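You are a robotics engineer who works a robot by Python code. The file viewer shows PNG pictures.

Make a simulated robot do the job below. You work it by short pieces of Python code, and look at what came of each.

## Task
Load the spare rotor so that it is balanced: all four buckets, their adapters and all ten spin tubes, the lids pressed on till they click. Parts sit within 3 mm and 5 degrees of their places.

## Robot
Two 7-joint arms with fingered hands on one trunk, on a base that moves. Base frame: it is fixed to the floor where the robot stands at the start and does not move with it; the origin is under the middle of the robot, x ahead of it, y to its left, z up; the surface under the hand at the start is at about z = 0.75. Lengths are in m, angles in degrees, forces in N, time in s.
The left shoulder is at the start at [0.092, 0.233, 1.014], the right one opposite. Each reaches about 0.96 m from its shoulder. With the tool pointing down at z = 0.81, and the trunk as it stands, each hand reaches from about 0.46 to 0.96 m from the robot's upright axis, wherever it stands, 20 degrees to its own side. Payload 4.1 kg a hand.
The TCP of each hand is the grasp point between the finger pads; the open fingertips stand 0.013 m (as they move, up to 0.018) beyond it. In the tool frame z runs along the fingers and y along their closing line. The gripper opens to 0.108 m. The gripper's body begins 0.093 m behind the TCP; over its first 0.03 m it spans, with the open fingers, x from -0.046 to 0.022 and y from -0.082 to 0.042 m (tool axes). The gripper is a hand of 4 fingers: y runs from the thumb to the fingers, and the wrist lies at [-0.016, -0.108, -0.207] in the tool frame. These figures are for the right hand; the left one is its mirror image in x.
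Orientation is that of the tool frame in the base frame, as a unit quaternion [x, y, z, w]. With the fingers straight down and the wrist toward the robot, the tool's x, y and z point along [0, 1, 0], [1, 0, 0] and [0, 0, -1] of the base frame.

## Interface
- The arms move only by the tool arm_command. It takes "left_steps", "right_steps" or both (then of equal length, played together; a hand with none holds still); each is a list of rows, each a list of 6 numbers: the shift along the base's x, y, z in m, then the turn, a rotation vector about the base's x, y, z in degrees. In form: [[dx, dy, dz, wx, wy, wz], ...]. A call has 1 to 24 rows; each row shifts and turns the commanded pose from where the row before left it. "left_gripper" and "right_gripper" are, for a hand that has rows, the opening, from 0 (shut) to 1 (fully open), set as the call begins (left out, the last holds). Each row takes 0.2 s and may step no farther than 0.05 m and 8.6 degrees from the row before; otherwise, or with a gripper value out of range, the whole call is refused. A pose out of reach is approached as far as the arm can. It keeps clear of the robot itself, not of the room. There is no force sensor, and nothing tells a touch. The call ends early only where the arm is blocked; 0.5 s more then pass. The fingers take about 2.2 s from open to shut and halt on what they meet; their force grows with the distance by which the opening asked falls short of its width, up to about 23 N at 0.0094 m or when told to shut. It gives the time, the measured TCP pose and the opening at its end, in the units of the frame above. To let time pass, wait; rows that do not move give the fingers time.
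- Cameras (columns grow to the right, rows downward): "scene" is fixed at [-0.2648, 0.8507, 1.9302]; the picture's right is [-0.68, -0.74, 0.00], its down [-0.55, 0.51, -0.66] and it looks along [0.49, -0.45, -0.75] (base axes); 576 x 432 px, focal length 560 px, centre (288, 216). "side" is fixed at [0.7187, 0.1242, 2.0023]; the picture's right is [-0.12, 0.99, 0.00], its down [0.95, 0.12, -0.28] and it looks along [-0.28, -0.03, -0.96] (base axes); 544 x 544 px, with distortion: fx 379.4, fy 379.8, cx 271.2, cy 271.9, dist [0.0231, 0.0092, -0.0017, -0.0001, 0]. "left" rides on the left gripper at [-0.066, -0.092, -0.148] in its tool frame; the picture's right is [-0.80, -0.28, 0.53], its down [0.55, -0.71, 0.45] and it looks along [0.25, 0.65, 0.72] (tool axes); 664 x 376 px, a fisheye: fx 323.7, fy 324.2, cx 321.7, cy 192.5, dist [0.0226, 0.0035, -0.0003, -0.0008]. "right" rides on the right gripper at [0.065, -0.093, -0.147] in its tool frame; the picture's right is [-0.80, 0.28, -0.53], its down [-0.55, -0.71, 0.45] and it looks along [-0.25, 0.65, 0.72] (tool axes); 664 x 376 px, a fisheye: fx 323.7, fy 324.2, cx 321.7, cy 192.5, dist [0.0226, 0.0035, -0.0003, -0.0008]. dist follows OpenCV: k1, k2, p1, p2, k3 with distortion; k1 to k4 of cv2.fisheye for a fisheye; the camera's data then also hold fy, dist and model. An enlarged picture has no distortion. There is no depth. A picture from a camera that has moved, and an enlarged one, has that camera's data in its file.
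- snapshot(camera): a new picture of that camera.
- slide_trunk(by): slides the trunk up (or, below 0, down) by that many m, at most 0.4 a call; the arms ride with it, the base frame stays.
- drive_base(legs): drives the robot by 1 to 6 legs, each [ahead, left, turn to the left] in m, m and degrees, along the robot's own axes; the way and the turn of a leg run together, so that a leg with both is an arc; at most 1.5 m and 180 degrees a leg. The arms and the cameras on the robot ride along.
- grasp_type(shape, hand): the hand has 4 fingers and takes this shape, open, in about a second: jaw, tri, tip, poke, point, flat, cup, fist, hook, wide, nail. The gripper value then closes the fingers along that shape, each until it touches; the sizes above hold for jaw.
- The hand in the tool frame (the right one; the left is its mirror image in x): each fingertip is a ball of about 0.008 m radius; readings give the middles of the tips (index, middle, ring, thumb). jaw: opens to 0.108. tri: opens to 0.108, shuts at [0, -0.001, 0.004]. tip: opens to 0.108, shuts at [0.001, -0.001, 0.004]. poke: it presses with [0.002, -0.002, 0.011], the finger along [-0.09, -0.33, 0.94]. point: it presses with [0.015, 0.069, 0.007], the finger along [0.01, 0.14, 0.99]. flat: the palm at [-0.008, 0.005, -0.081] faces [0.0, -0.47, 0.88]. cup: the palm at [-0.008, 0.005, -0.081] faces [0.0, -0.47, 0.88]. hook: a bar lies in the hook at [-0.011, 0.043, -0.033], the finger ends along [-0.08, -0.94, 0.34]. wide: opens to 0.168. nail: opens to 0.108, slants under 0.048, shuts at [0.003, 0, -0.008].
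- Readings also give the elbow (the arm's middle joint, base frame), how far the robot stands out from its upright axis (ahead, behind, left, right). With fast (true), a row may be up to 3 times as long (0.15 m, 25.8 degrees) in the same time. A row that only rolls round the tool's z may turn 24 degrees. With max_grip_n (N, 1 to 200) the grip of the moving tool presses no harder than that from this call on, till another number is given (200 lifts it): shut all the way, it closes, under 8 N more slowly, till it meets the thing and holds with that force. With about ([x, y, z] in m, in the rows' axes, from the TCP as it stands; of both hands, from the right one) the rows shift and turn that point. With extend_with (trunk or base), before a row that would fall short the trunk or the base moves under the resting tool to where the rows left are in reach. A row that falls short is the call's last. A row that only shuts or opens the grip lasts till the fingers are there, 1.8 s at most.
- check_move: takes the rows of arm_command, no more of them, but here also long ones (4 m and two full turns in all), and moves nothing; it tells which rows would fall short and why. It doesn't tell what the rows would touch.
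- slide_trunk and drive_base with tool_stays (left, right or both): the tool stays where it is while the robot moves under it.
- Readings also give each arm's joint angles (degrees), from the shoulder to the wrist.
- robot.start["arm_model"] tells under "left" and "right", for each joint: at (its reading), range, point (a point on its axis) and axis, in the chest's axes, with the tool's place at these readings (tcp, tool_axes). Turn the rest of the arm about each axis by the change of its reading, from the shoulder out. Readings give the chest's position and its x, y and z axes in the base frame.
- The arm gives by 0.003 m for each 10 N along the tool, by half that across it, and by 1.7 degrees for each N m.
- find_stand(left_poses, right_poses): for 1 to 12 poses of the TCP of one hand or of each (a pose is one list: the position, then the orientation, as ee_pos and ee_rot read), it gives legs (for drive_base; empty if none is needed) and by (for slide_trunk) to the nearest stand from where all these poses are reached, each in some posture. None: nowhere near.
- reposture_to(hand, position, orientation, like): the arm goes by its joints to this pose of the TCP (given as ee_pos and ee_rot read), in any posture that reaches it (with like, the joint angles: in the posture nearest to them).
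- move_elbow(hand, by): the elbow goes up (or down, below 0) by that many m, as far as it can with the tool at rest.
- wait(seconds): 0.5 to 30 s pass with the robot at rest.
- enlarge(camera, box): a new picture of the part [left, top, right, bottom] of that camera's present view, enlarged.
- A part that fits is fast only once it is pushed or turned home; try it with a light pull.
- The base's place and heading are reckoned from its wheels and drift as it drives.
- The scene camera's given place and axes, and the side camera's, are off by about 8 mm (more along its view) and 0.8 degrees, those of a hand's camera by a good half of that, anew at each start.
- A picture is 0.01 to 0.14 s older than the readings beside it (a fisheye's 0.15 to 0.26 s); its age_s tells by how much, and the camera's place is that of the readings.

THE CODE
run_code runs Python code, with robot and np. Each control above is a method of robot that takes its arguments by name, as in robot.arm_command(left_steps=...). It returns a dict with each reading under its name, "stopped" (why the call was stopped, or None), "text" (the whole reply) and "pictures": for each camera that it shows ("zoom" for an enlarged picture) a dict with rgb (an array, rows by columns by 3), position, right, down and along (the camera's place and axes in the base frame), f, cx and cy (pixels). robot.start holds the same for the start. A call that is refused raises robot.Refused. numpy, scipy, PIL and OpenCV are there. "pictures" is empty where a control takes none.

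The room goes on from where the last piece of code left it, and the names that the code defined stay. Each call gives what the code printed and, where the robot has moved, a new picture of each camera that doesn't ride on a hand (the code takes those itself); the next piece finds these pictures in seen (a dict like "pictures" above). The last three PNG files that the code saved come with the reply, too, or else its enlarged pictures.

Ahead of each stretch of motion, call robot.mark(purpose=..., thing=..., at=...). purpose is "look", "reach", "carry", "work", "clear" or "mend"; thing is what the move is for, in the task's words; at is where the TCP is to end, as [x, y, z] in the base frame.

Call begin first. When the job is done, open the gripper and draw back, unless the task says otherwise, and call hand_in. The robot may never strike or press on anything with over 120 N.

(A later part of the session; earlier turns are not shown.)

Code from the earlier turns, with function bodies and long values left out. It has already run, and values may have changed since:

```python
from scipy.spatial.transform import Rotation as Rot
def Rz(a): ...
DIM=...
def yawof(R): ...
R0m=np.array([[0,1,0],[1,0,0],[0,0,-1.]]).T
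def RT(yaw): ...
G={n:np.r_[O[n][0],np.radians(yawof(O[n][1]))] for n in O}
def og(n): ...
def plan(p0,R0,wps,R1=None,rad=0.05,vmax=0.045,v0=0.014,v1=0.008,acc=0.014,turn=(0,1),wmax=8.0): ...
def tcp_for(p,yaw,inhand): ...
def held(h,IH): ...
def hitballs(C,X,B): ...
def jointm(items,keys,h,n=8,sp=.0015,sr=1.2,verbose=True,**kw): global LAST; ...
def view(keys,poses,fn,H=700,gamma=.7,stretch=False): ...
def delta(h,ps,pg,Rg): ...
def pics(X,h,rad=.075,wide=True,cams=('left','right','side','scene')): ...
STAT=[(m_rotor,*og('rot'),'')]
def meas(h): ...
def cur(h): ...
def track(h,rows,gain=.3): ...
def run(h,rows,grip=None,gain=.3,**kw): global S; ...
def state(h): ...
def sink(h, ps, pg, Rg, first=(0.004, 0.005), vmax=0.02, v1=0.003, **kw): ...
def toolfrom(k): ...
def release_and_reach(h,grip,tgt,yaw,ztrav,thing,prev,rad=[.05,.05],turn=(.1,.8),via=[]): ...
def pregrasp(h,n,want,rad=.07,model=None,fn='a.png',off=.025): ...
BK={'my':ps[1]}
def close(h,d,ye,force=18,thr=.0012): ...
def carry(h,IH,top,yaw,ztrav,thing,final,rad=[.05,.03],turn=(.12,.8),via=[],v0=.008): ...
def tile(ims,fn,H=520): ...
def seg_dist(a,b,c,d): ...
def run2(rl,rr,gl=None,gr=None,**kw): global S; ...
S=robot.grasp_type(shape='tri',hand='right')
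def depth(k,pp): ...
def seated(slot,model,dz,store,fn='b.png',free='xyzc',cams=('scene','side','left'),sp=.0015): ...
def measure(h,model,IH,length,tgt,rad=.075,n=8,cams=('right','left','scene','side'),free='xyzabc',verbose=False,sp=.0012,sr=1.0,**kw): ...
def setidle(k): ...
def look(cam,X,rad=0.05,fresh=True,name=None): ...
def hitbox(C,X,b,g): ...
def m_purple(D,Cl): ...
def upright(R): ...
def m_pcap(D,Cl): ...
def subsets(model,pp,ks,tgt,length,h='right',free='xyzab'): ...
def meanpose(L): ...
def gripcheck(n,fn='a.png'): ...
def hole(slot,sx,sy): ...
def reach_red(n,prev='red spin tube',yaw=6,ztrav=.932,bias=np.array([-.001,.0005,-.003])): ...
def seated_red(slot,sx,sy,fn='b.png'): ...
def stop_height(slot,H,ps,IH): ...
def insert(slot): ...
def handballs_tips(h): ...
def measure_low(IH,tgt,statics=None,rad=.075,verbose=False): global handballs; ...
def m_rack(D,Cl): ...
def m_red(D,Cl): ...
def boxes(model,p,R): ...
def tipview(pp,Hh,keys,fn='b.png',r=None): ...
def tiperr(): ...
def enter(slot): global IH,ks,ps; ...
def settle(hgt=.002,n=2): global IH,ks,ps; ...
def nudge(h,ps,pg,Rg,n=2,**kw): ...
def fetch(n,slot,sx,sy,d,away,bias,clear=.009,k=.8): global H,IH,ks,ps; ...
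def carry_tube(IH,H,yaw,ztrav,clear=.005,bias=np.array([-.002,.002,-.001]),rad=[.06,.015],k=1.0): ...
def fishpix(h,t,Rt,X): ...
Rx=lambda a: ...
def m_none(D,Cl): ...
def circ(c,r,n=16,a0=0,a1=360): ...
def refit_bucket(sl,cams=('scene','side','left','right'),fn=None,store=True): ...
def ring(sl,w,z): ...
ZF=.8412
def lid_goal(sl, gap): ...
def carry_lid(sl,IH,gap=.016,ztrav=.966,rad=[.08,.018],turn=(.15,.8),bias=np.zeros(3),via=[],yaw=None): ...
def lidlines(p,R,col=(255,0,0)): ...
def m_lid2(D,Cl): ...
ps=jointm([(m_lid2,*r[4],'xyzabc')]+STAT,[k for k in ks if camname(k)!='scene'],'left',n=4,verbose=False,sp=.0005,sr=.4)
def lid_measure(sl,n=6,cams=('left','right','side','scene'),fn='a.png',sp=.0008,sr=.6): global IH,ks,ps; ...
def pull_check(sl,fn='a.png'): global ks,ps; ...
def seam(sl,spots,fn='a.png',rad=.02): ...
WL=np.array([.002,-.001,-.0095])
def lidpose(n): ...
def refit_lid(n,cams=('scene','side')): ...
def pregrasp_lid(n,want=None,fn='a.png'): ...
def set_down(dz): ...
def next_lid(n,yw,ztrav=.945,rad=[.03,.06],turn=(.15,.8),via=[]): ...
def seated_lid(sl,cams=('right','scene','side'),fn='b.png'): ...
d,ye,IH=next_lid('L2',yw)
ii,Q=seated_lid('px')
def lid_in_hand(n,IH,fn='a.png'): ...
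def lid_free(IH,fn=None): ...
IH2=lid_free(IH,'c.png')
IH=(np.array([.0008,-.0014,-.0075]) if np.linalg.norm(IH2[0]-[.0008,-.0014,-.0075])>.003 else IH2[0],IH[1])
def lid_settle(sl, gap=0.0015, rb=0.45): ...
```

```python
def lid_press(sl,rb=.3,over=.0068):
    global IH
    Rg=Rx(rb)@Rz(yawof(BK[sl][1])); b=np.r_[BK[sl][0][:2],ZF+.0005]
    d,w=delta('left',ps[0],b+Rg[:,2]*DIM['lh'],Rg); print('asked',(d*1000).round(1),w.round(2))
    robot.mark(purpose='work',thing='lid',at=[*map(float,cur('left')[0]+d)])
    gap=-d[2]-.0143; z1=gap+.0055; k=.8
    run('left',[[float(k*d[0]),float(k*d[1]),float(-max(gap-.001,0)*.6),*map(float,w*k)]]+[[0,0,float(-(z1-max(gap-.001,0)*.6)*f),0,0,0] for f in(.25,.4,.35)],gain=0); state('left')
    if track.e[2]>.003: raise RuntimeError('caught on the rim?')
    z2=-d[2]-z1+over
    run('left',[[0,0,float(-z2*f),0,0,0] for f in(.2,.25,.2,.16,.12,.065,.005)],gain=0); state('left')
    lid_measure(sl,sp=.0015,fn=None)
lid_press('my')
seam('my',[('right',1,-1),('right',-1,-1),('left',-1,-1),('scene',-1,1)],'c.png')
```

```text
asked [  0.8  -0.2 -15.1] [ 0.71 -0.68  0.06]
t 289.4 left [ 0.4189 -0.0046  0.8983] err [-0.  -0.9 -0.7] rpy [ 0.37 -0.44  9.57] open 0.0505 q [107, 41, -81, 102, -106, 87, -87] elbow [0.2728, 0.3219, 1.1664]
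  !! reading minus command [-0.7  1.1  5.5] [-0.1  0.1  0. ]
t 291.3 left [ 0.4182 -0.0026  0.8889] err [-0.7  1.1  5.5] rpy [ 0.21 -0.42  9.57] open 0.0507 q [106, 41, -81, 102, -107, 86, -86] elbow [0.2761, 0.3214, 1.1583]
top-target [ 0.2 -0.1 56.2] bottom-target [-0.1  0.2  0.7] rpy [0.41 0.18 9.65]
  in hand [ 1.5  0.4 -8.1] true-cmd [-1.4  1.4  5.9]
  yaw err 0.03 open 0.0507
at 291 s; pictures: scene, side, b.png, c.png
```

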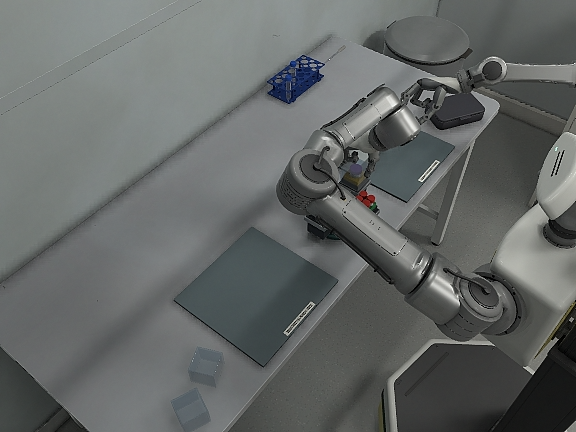

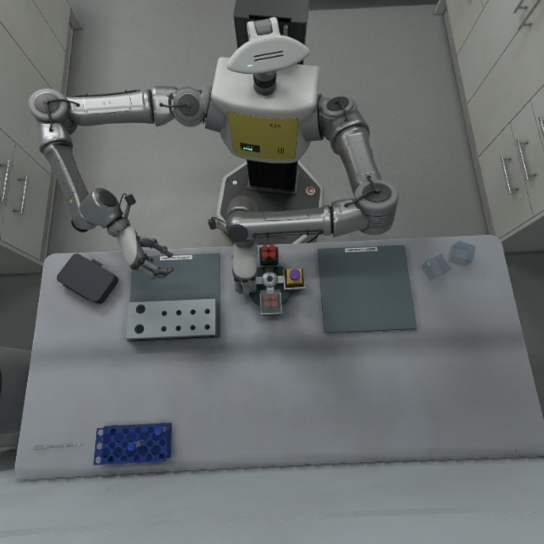

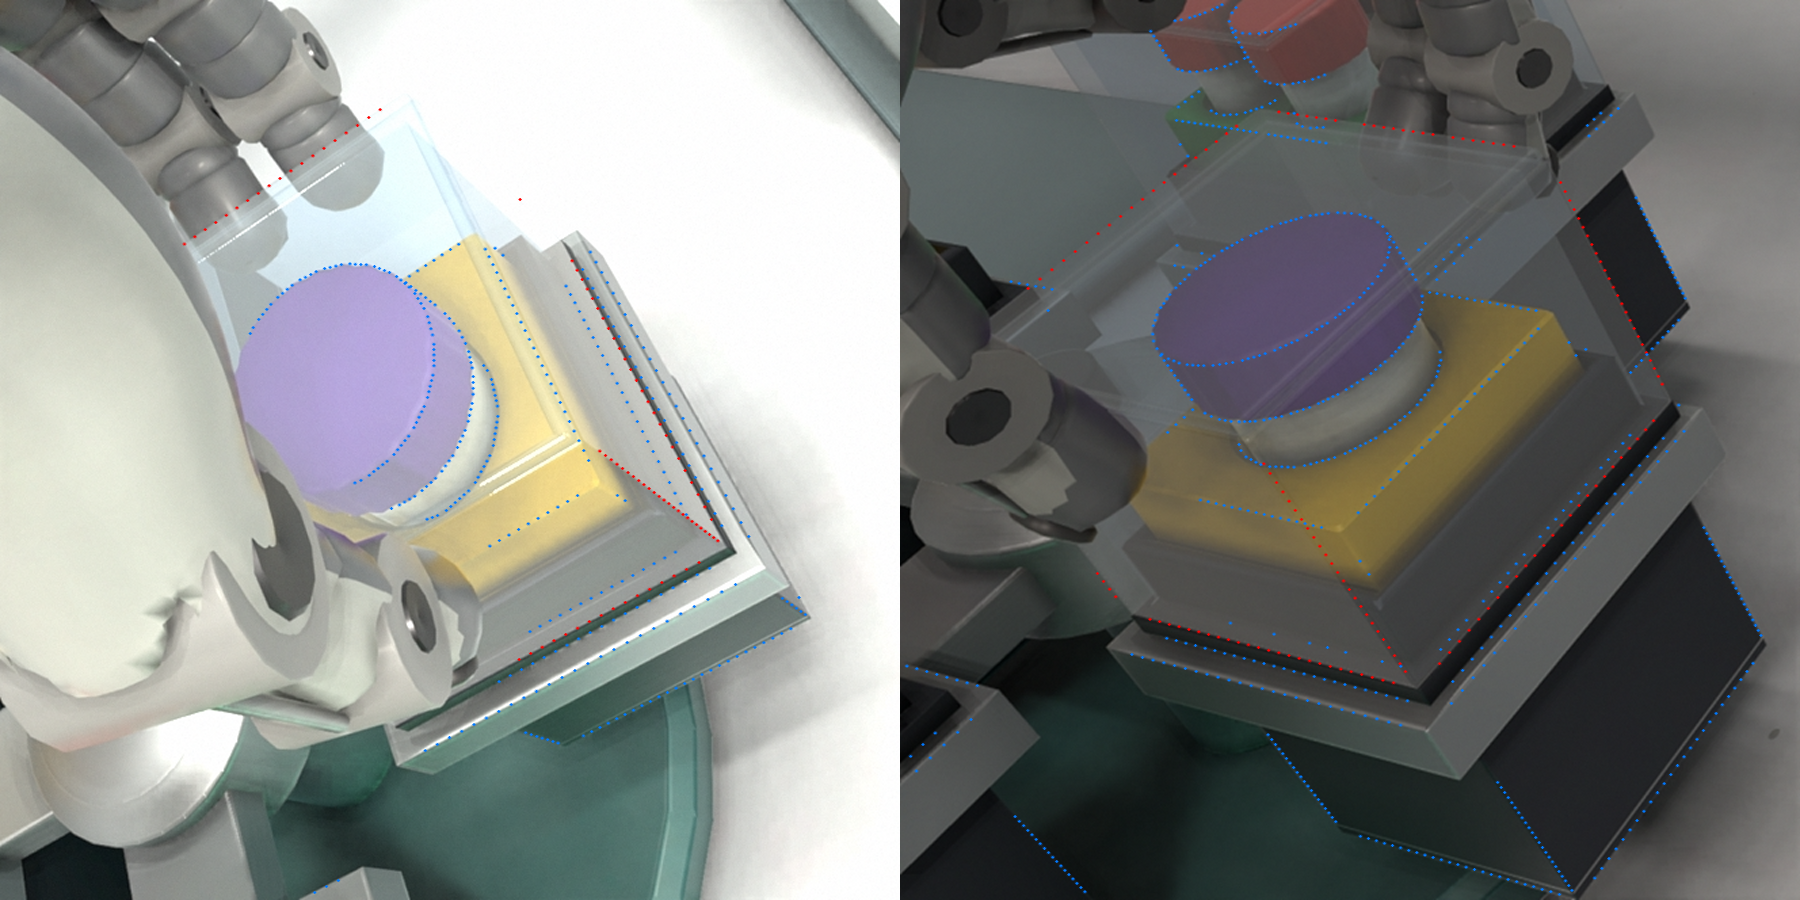

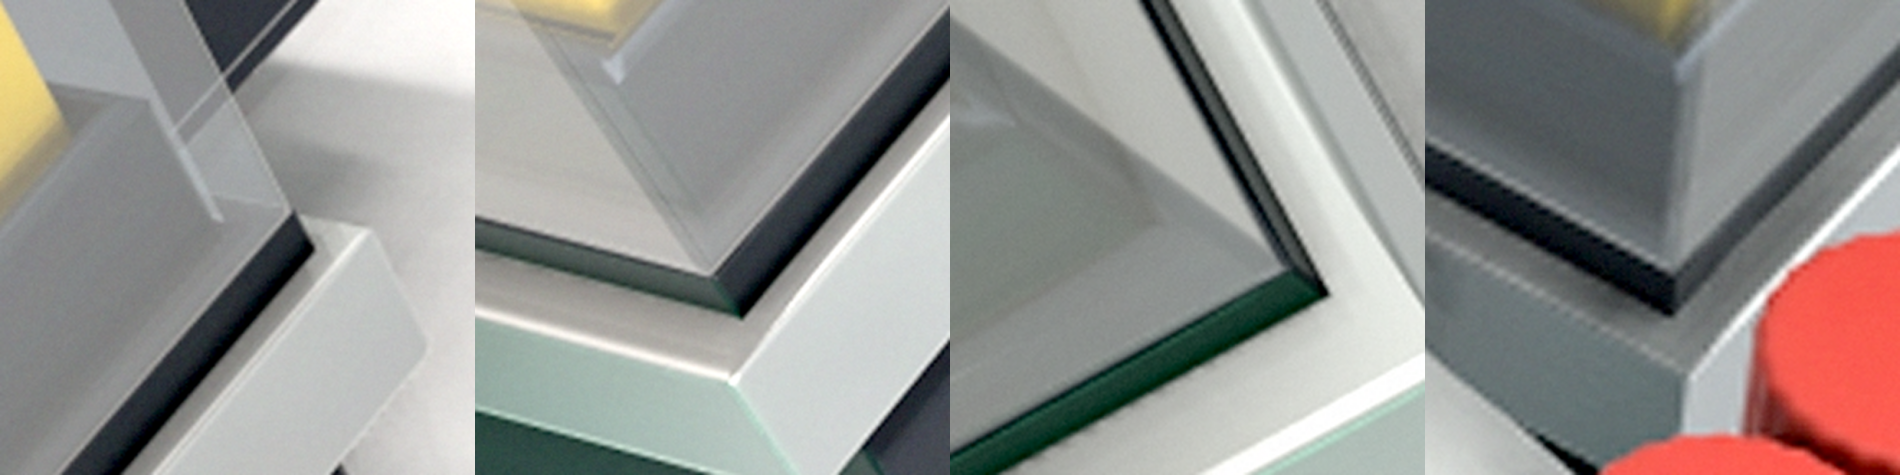

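```python
def lid_pull(sl,up=.0105):
    robot.mark(purpose='work',thing='lid',at=[*map(float,cur('left')[0]+[0,0,up])])
    run('left',[[0,0,float(up*f),0,0,0] for f in(.29,.38,.24,.08,.01)],gain=0); state('left')
    pull_check(sl)
lid_pull('my')
seam('my',[('right',1,-1),('right',-1,-1),('left',-1,-1),('scene',-1,1)],'c.png')
```

```text
t 292.8 left [ 0.4198 -0.002   0.8938] err [ 0.9  1.7 -0.1] rpy [ 0.3  -0.35  9.57] open 0.0504 q [106, 41, -81, 102, -107, 86, -86] elbow [0.2777, 0.3235, 1.1616]
scores [0.611, 0.576] lid edge over the flange at rest: 3.2 mm rpy [0.4  0.43 9.66]
   m_bucket [ 0.1 -0.3  0.6]
   m_yellow [ 0.  -0.8  2.5]
   m_pcap [ 0.4 -0.3  2.5]
at 293 s; pictures: scene, side, a.png, c.png
```

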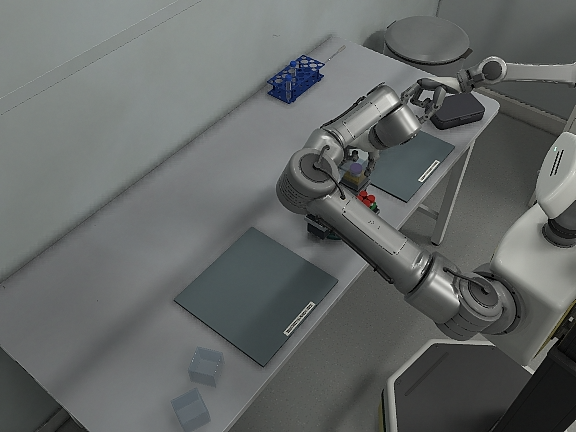

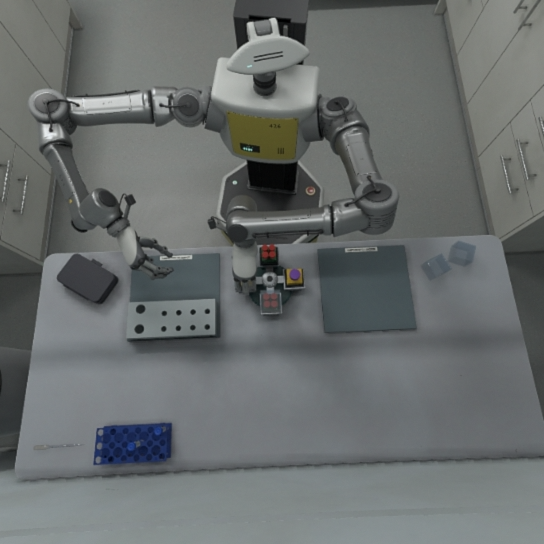

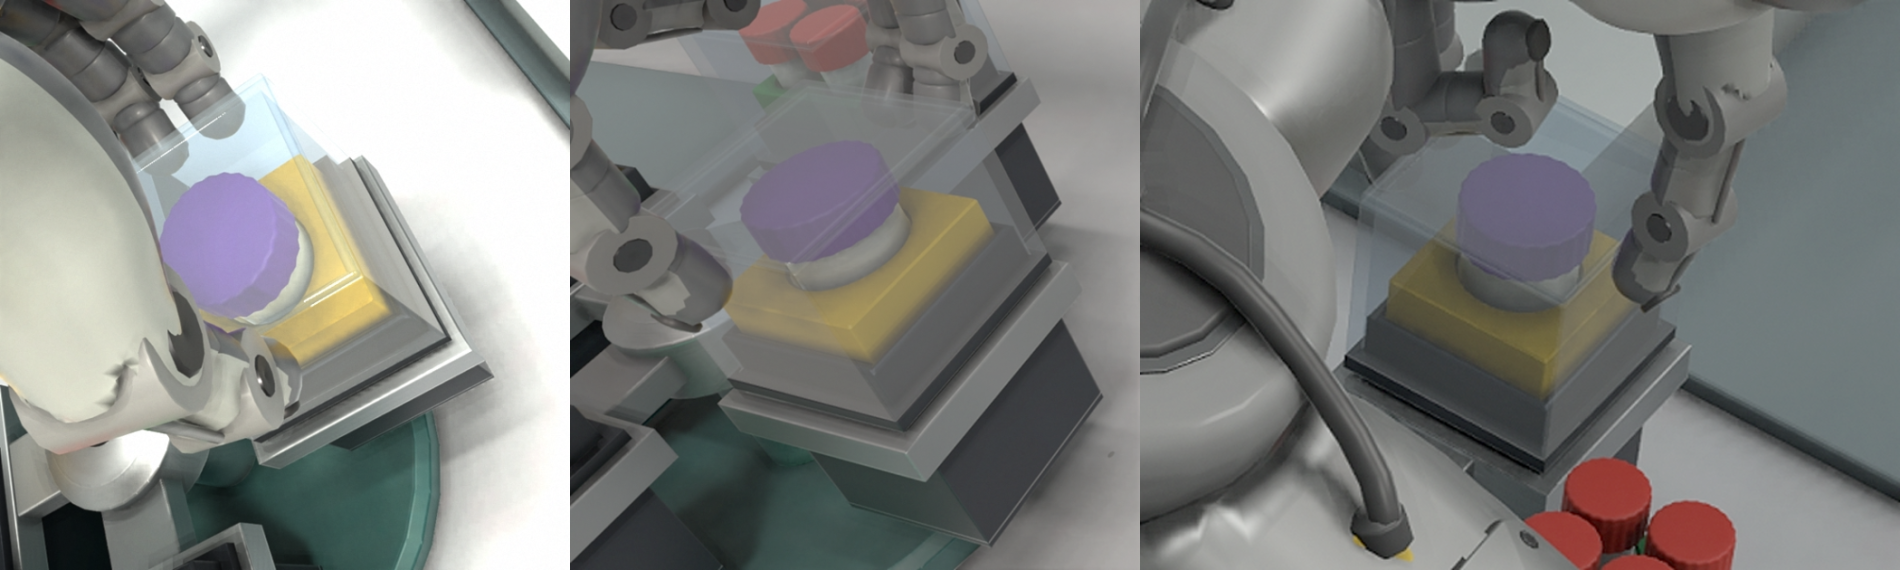

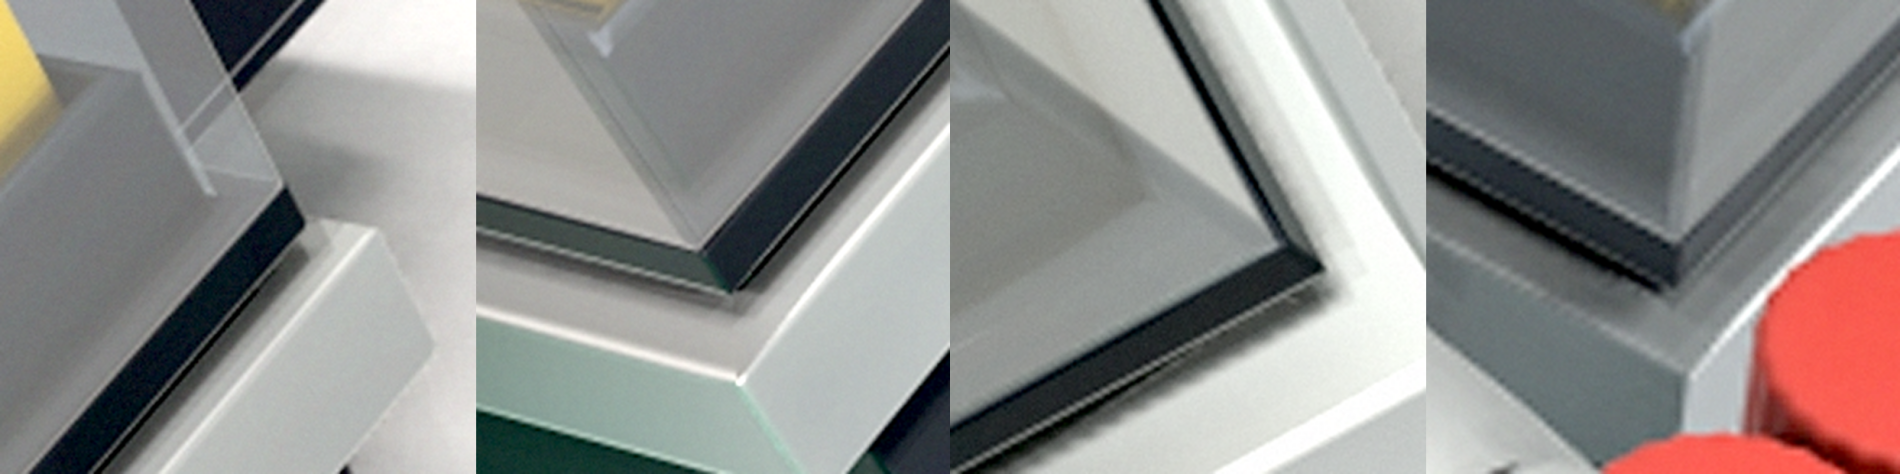

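```python
for n in('L3','L4'):
    q=refit_lid(n); G[n][:2]=q[0][:2]; G[n][3]=np.radians(yawof(q[1]))
t,Rt=cur('left'); t1=t-[0,0,.004]
for n,yw in(('L3',yawof(og('L3')[1])%90),('L4',yawof(og('L4')[1])%90),('L4',yawof(og('L4')[1])%90-90)):
    p,R=lidpose(n); tgt=tcp_for(p,yw,WL)
    rows=plan(t1,Rt,[np.r_[t1[:2],.945],np.r_[tgt[:2],.93],tgt],RT(yw),rad=[.03,.08],turn=(.15,.8),v0=.012,v1=.004)
    print(n,len(rows),yw,robot.check_move(left_steps=[[0,0,-.004,0,0,0]]+rows)['text'])
```

```text
score 0.562 [0.2777 0.6144 0.8101] [ 0.    0.   33.74]
  score 0.562 [0.2777 0.6144 0.8101] [ 0.    0.   33.74]
  score 0.562 [0.2777 0.6144 0.8101] [ 0.    0.   33.75]
   [('sc_539', 0, 0.63, 126), ('si_540', 0, 0.51, 168)]
   shots {} sd [0.0001 0.0001 0.0017]
L3 [-0.3  0.   0. ] 33.74432901179124 33.57591932567696
  score 0.560 [0.2201 0.6983 0.8101] [  0.     0.   -12.29]
  score 0.559 [0.2201 0.6983 0.8101] [  0.    0.  -12.3]
  score 0.558 [0.2201 0.6983 0.8101] [  0.    0.  -12.3]
   [('sc_541', 0, 0.54, 123), ('si_542', 0, 0.58, 150)]
   shots {} sd [0.0001 0.0001 0.0018]
L4 [ 0.1 -0.   0. ] -12.291691099206934 -12.128268498516102
L3 20 33.74432901179124 every row is in reach
left fingertips at the last pose, as now bent (base frame): [[0.313, 0.625, 0.797], [0.303, 0.641, 0.797], [0.26, 0.634, 0.872], [0.248, 0.597, 0.798]]
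L4 22 77.70830890079307 every row is in reach
left fingertips at the last pose, as now bent (base frame): [[0.239, 0.73, 0.796], [0.22, 0.734, 0.796], [0.194, 0.7, 0.871], [0.211, 0.664, 0.797]]
L4 22 -12.291691099206929 left hand would fall short: row 14, 15, 16, 17, 18, 19, 20, 21 (row 14: joint 7 at its end (1 is at the shoulder); short by 0.008 m and 0.0 degrees; another posture of the arm reaches the last pose; with extend_with the robot looks for a place from which the rows are in reach)
left fingertips at the last pose, as now bent (base frame): [[0.251, 0.68, 0.797], [0.255, 0.698, 0.797], [0.221, 0.724, 0.872], [0.186, 0.707, 0.798]]
at 293 s; pictures: scene, side, c.png
```

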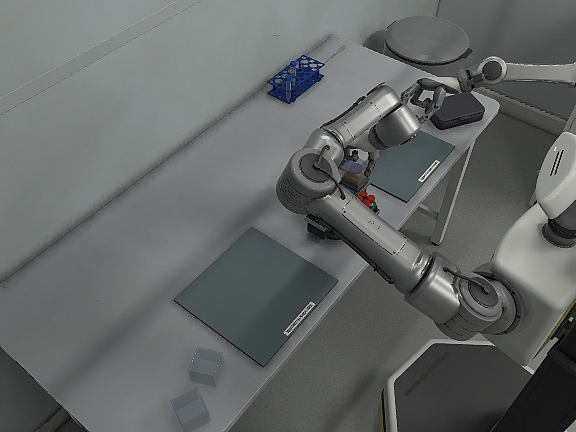

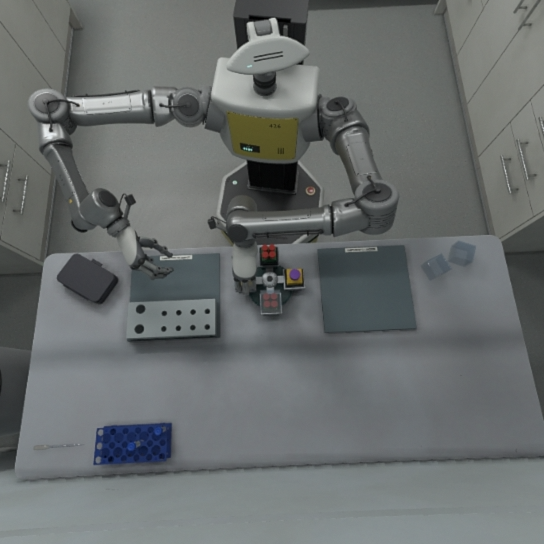

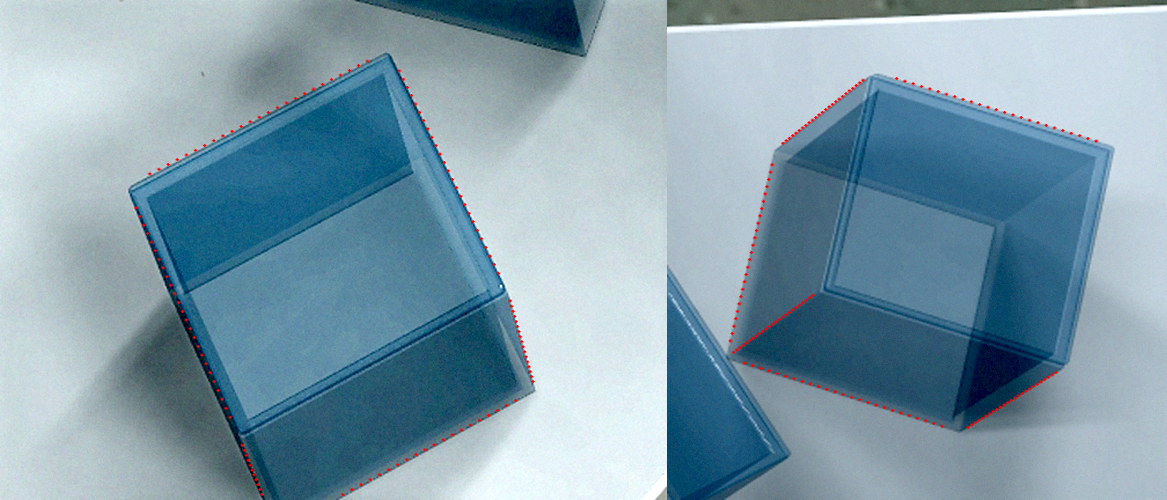

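```python
set_down(.0043)
d,ye,IH=next_lid('L3',yawof(og('L3')[1])%90,ztrav=.942,rad=[.03,.075]); print(d,ye)
ii,Q=seated_lid('my')
for j,q in zip(ii,Q[1:]): STAT[j]=(STAT[j][0],q[0],q[1],'')
refit_bucket('mx',cams=('scene','side','right')); refit_bucket('py',cams=('scene','side','right'))
```

```text
t 293.7 left [ 0.4184 -0.003   0.8896] err [-0.5  0.7  0. ] rpy [ 0.3  -0.35  9.57] open 0.0505 q [106, 41, -81, 102, -107, 86, -86] elbow [0.2762, 0.3199, 1.158]
  !! reading minus command [3.2 1.4 0.8] [-0.2 -0.4 -0.2]
t 299.9 left [0.2829 0.6147 0.8014] err [3.2 1.4 0.8] rpy [-0.4  -0.22 33.54] open 0.0801 q [86, 121, -103, 108, -105, 45, -131] elbow [-0.1334, 0.5939, 1.1245]
seen-model [-0.3  0.7  0. ] in tool [ 2.4 -1.7 -8.7] yaw err 0.3
[-0.0008 -0.     -0.0008] 0.33992781824508
top-target [ 0.8 -0.2 56.1] bottom-target [0.5 0.3 0.6] rpy [0.51 0.19 9.27]
   m_bucket [-0.   0.4  0. ]
   m_yellow [-0.3  0.3  0. ]
   m_pcap [ 0.   0.4 -0.1]
mx [-0.04  0.05  0.  ] 9.69 9.83 off slot [-0.7  0.3 19.1] adapter [-0.4  0.1 10.3]
py [ 0.05 -0.    0.  ] 9.68 9.74 off slot [-0.6  0.2 19.1] adapter [ 0.2  0.4 10.6]
at 300 s; pictures: scene, side, a.png, b.png
```

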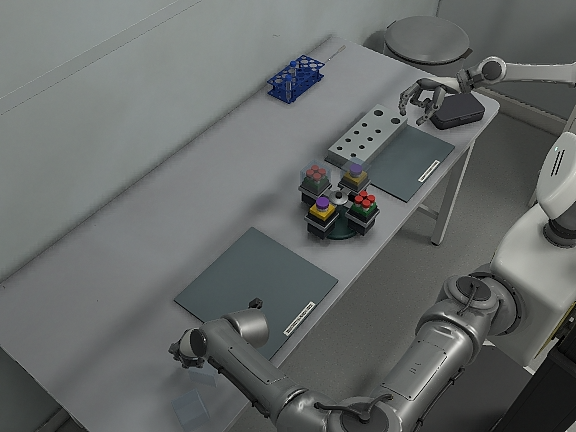

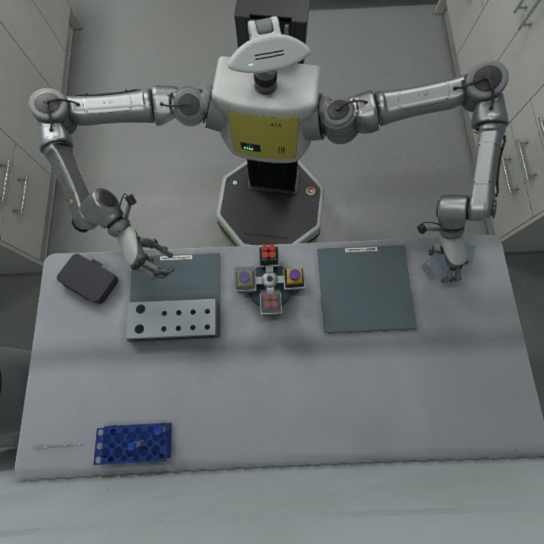

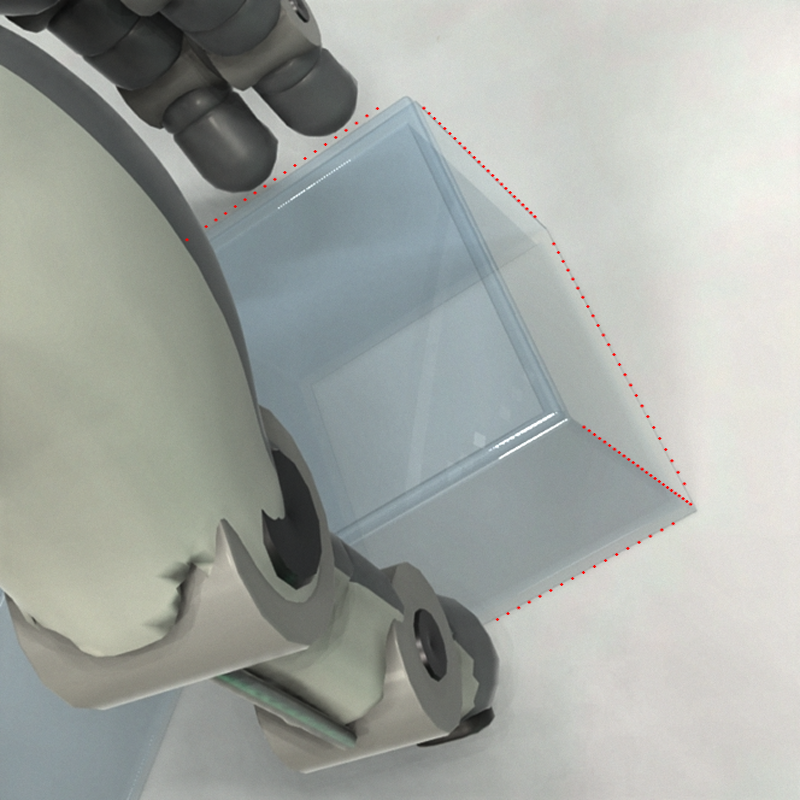

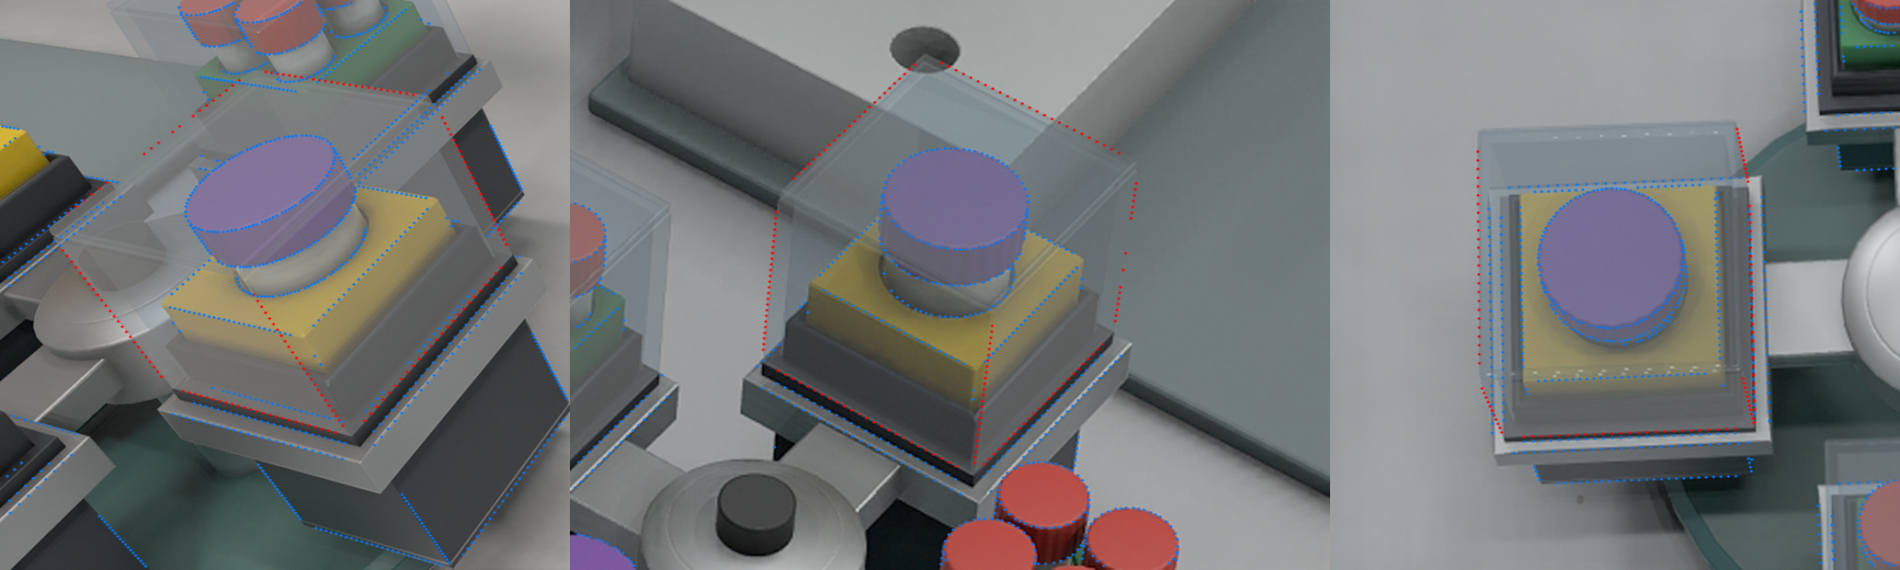

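```python
close('left',d*0,0,force=20); print(S['left_fingertips'])
IH=lid_free(IH,'c.png')
if not(.048<S['left_opening']<.062) or np.linalg.norm(IH[0]-[.0018,-.001,-.007])>.0035: raise RuntimeError('grip looks odd')
IH=(IH[0]+[0,.0005,0],IH[1])
carry_lid('mx',IH,gap=.016,ztrav=.968,rad=[.11,.018],turn=(.2,.8),bias=np.array([.0005,-.0005,0]))
lid_measure('mx',n=9,sp=.0012,sr=1.)
```

```text
t 301.4 left [0.2809 0.6122 0.8011] err [ 0.3 -1.5  0.3] rpy [-0.46 -0.12 33.54] open 0.0558 q [86, 121, -102, 109, -105, 45, -131] elbow [-0.1334, 0.5939, 1.1245]
[[-0.0093, 0.0352, 0.0048], [0.0087, 0.0355, 0.0037], [0.0265, -0.0077, -0.0597], [0.004, -0.0364, 0.0035]]
in tool [ 2.7 -0.9 -6.6] [ 0.15  0.07 -0.1 ]
t 306.5 left [0.3279 0.0604 0.9207] err [-1.   1.1 -0.2] rpy [ 0.07 -0.09  9.49] open 0.0508 q [109, 52, -77, 121, -101, 91, -79] elbow [0.2387, 0.3869, 1.1861]
top-target [ 0.1  0.8 86.7] bottom-target [ 0.3  0.8 31.2] rpy [-0.01 -0.21  9.48]
  in hand [ 2.7  0.3 -6.4] true-cmd [-0.8  0.9  0.7]
  yaw err -0.21 open 0.0508
at 306 s; pictures: scene, side, c.png, a.png, b.png
```

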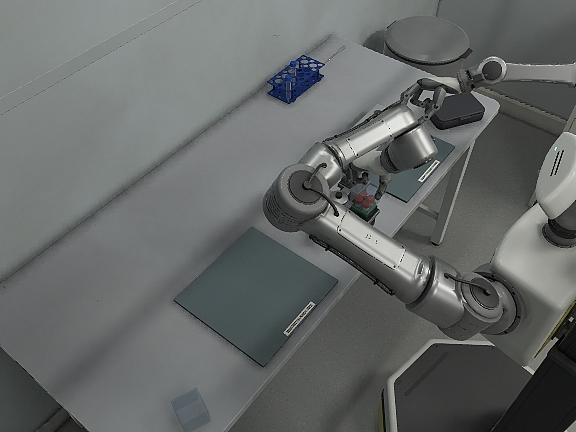

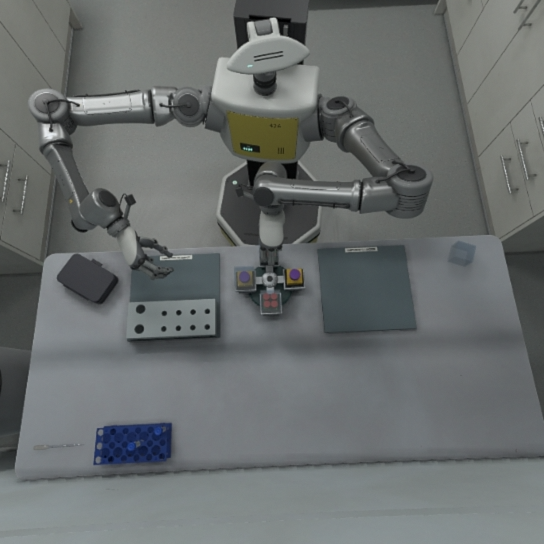

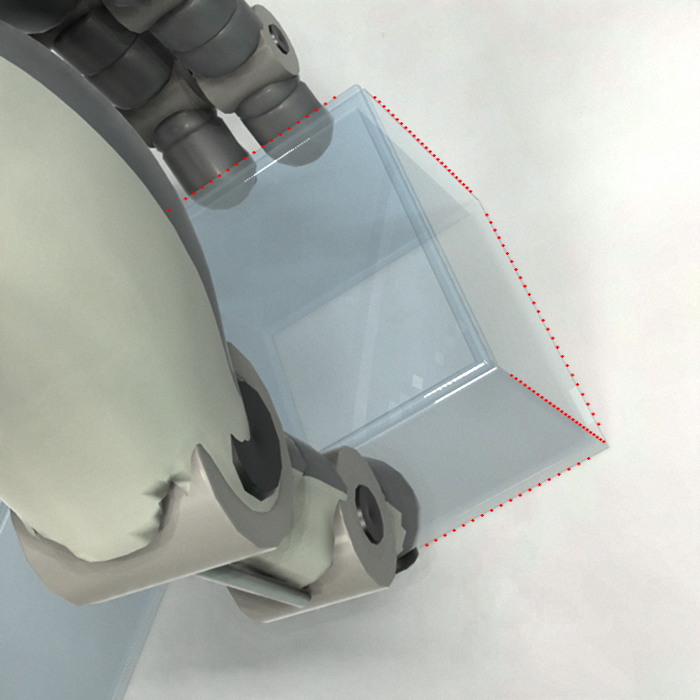

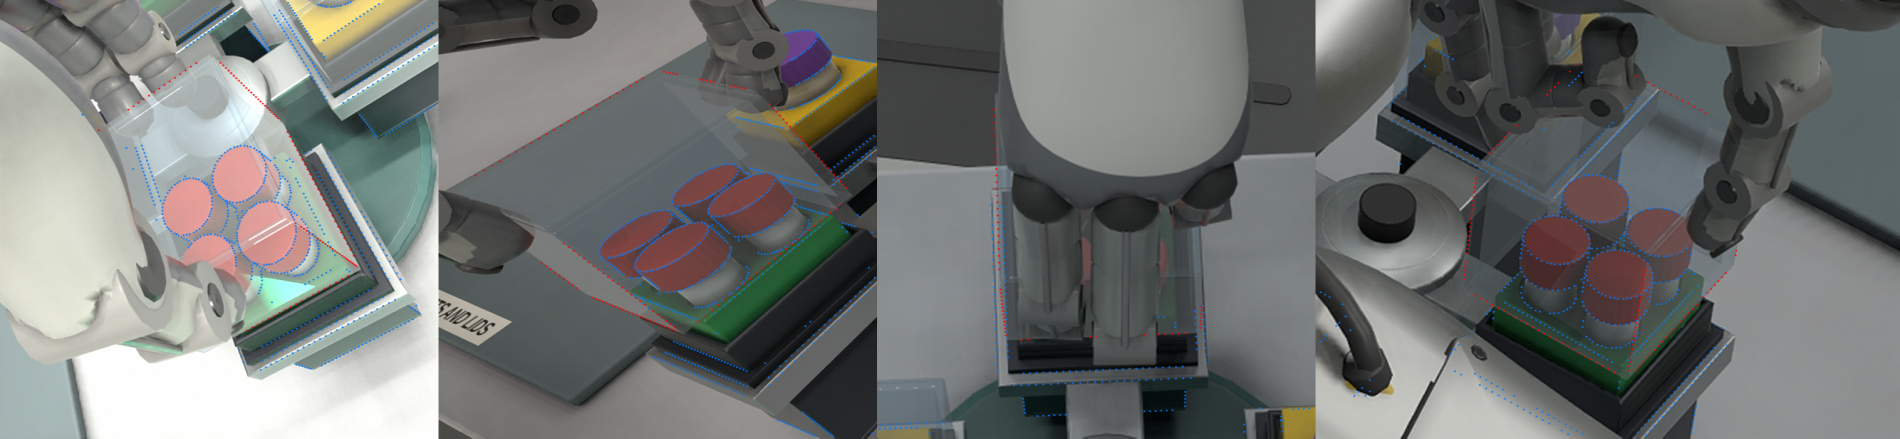

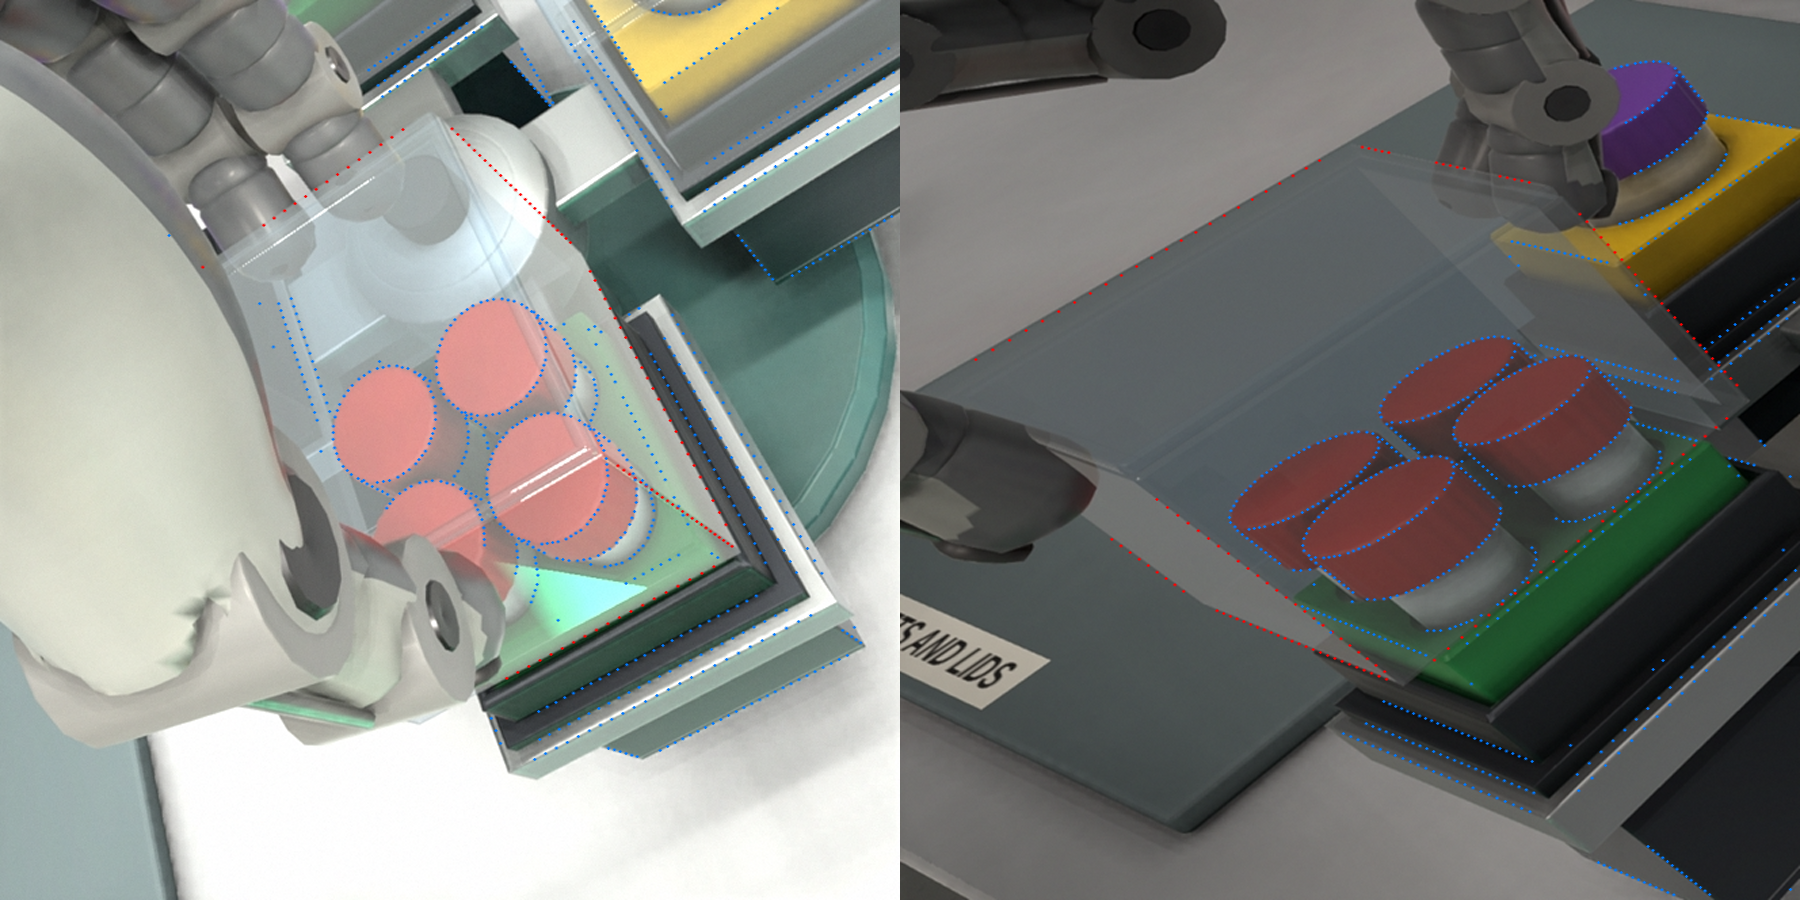

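```python
lid_settle('mx',gap=.002,rb=.15)
```

```text
asked [ -0.1  -0.9 -14.4] [0.13 0.21 0.21]
t 307.8 left [0.329  0.0593 0.9067] err [0.5 0.5 0.2] rpy [ 0.23 -0.1  10.23] open 0.0508 q [108, 52, -78, 122, -102, 91, -77] elbow [0.2448, 0.3791, 1.1789]
top-target [ 0.1  0.7 72.8] bottom-target [ 0.2  0.9 17.3] rpy [ 0.2  -0.12  9.98]
  in hand [ 2.5  0.3 -6.4] true-cmd [-0.8  1.8  1.1]
  yaw err 0.29 open 0.0508
at 308 s; pictures: scene, side, b.png
```

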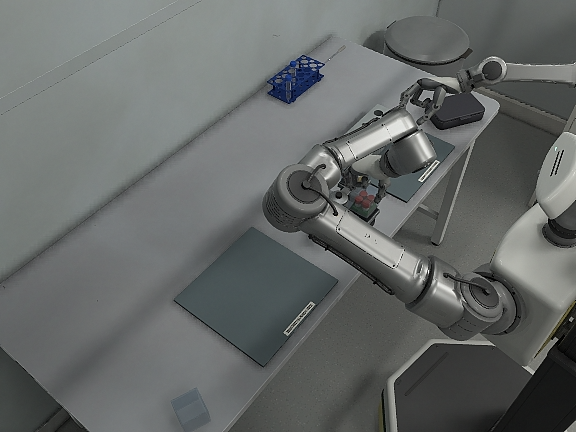

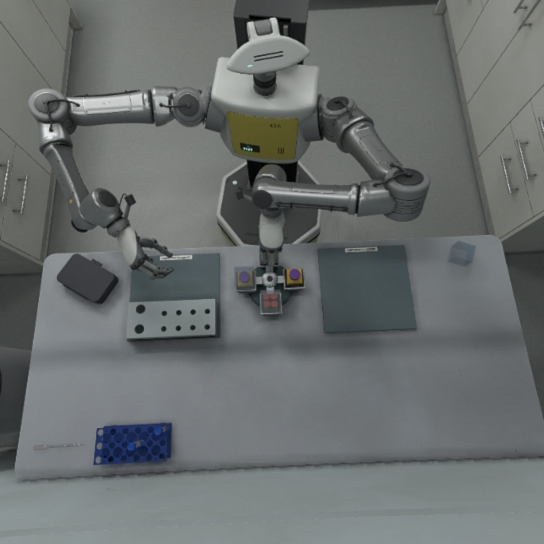

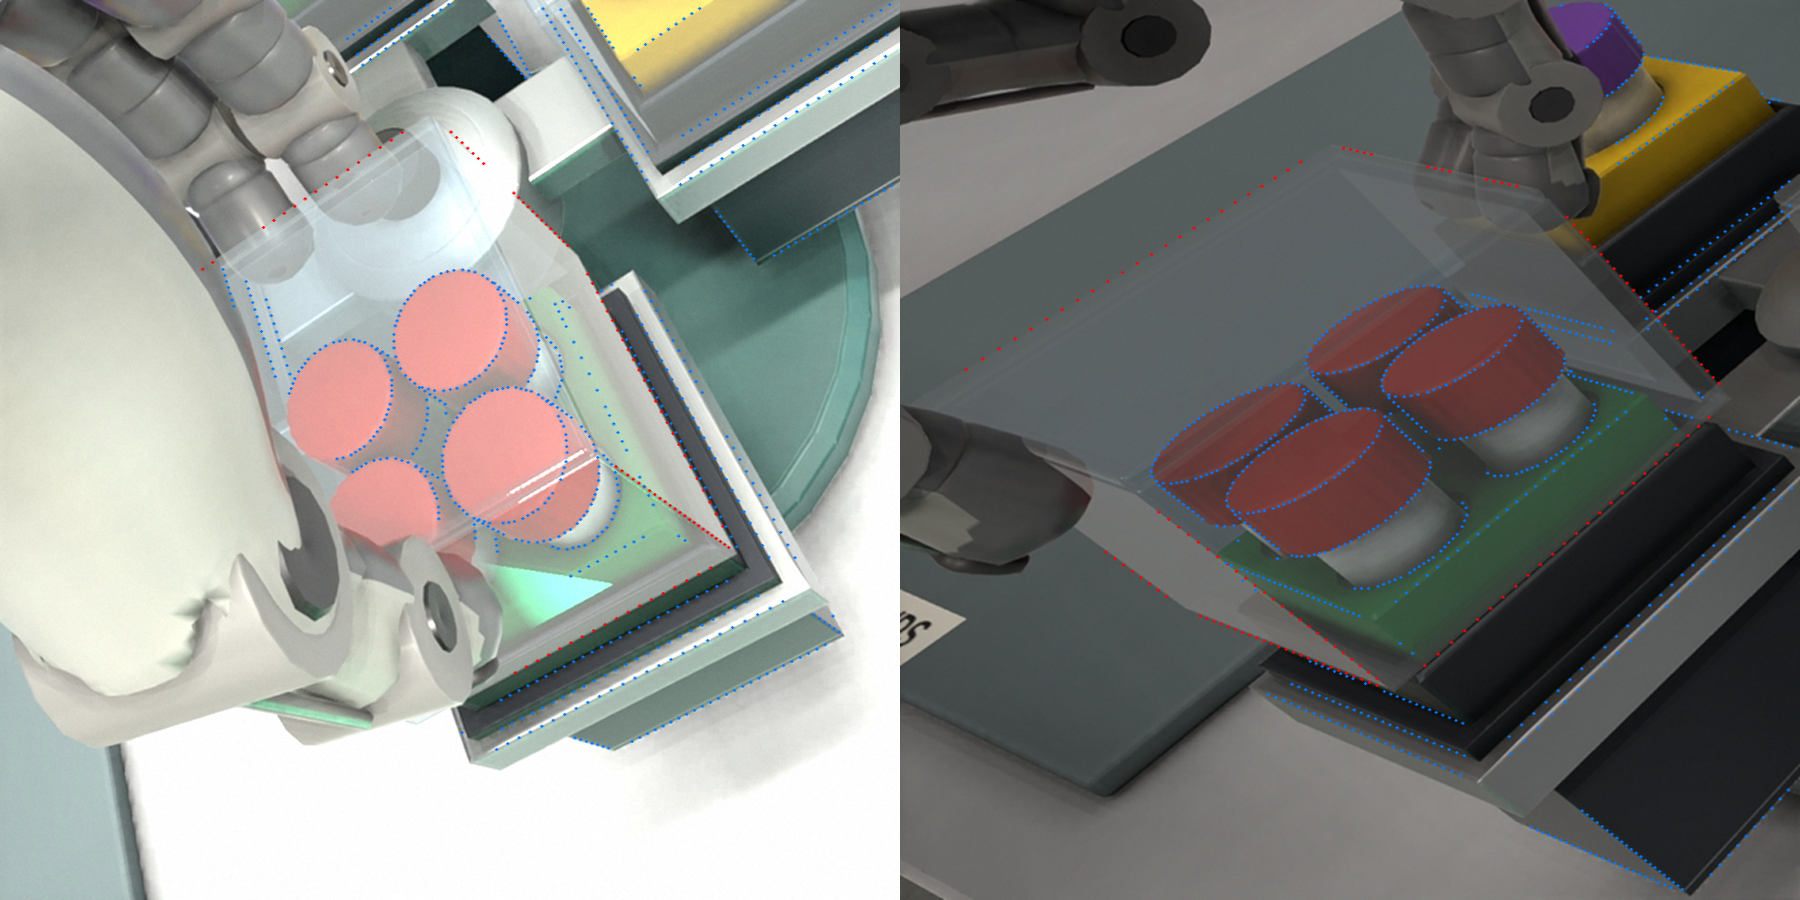

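```python
lid_press('mx',rb=.2,over=.0072)
seam('mx',[('right',1,-1),('right',-1,-1),('left',-1,-1),('scene',-1,1)],'c.png')
```

```text
asked [ -0.2  -0.9 -16.8] [-0.02  0.08 -0.29]
t 309.1 left [0.3284 0.0581 0.8987] err [-0.1 -0.1  0.2] rpy [0.25 0.06 9.66] open 0.0506 q [107, 51, -78, 122, -103, 91, -77] elbow [0.2472, 0.3806, 1.1751]
  !! reading minus command [0.2 0.7 5.5] [ 0.1 -0.4 -0.1]
t 311.0 left [0.3287 0.0589 0.888 ] err [0.2 0.7 5.5] rpy [ 0.13 -0.34  9.65] open 0.0523 q [106, 51, -79, 123, -105, 90, -76] elbow [0.2494, 0.3778, 1.1712]
top-target [-0.  -0.1 56. ] bottom-target [0.2 0.2 0.5] rpy [ 0.33 -0.27  9.56]
  in hand [ 2.5  0.5 -7.7] true-cmd [-1.   1.6  7. ]
  yaw err -0.12 open 0.0523
at 311 s; pictures: scene, side, b.png, c.png
```

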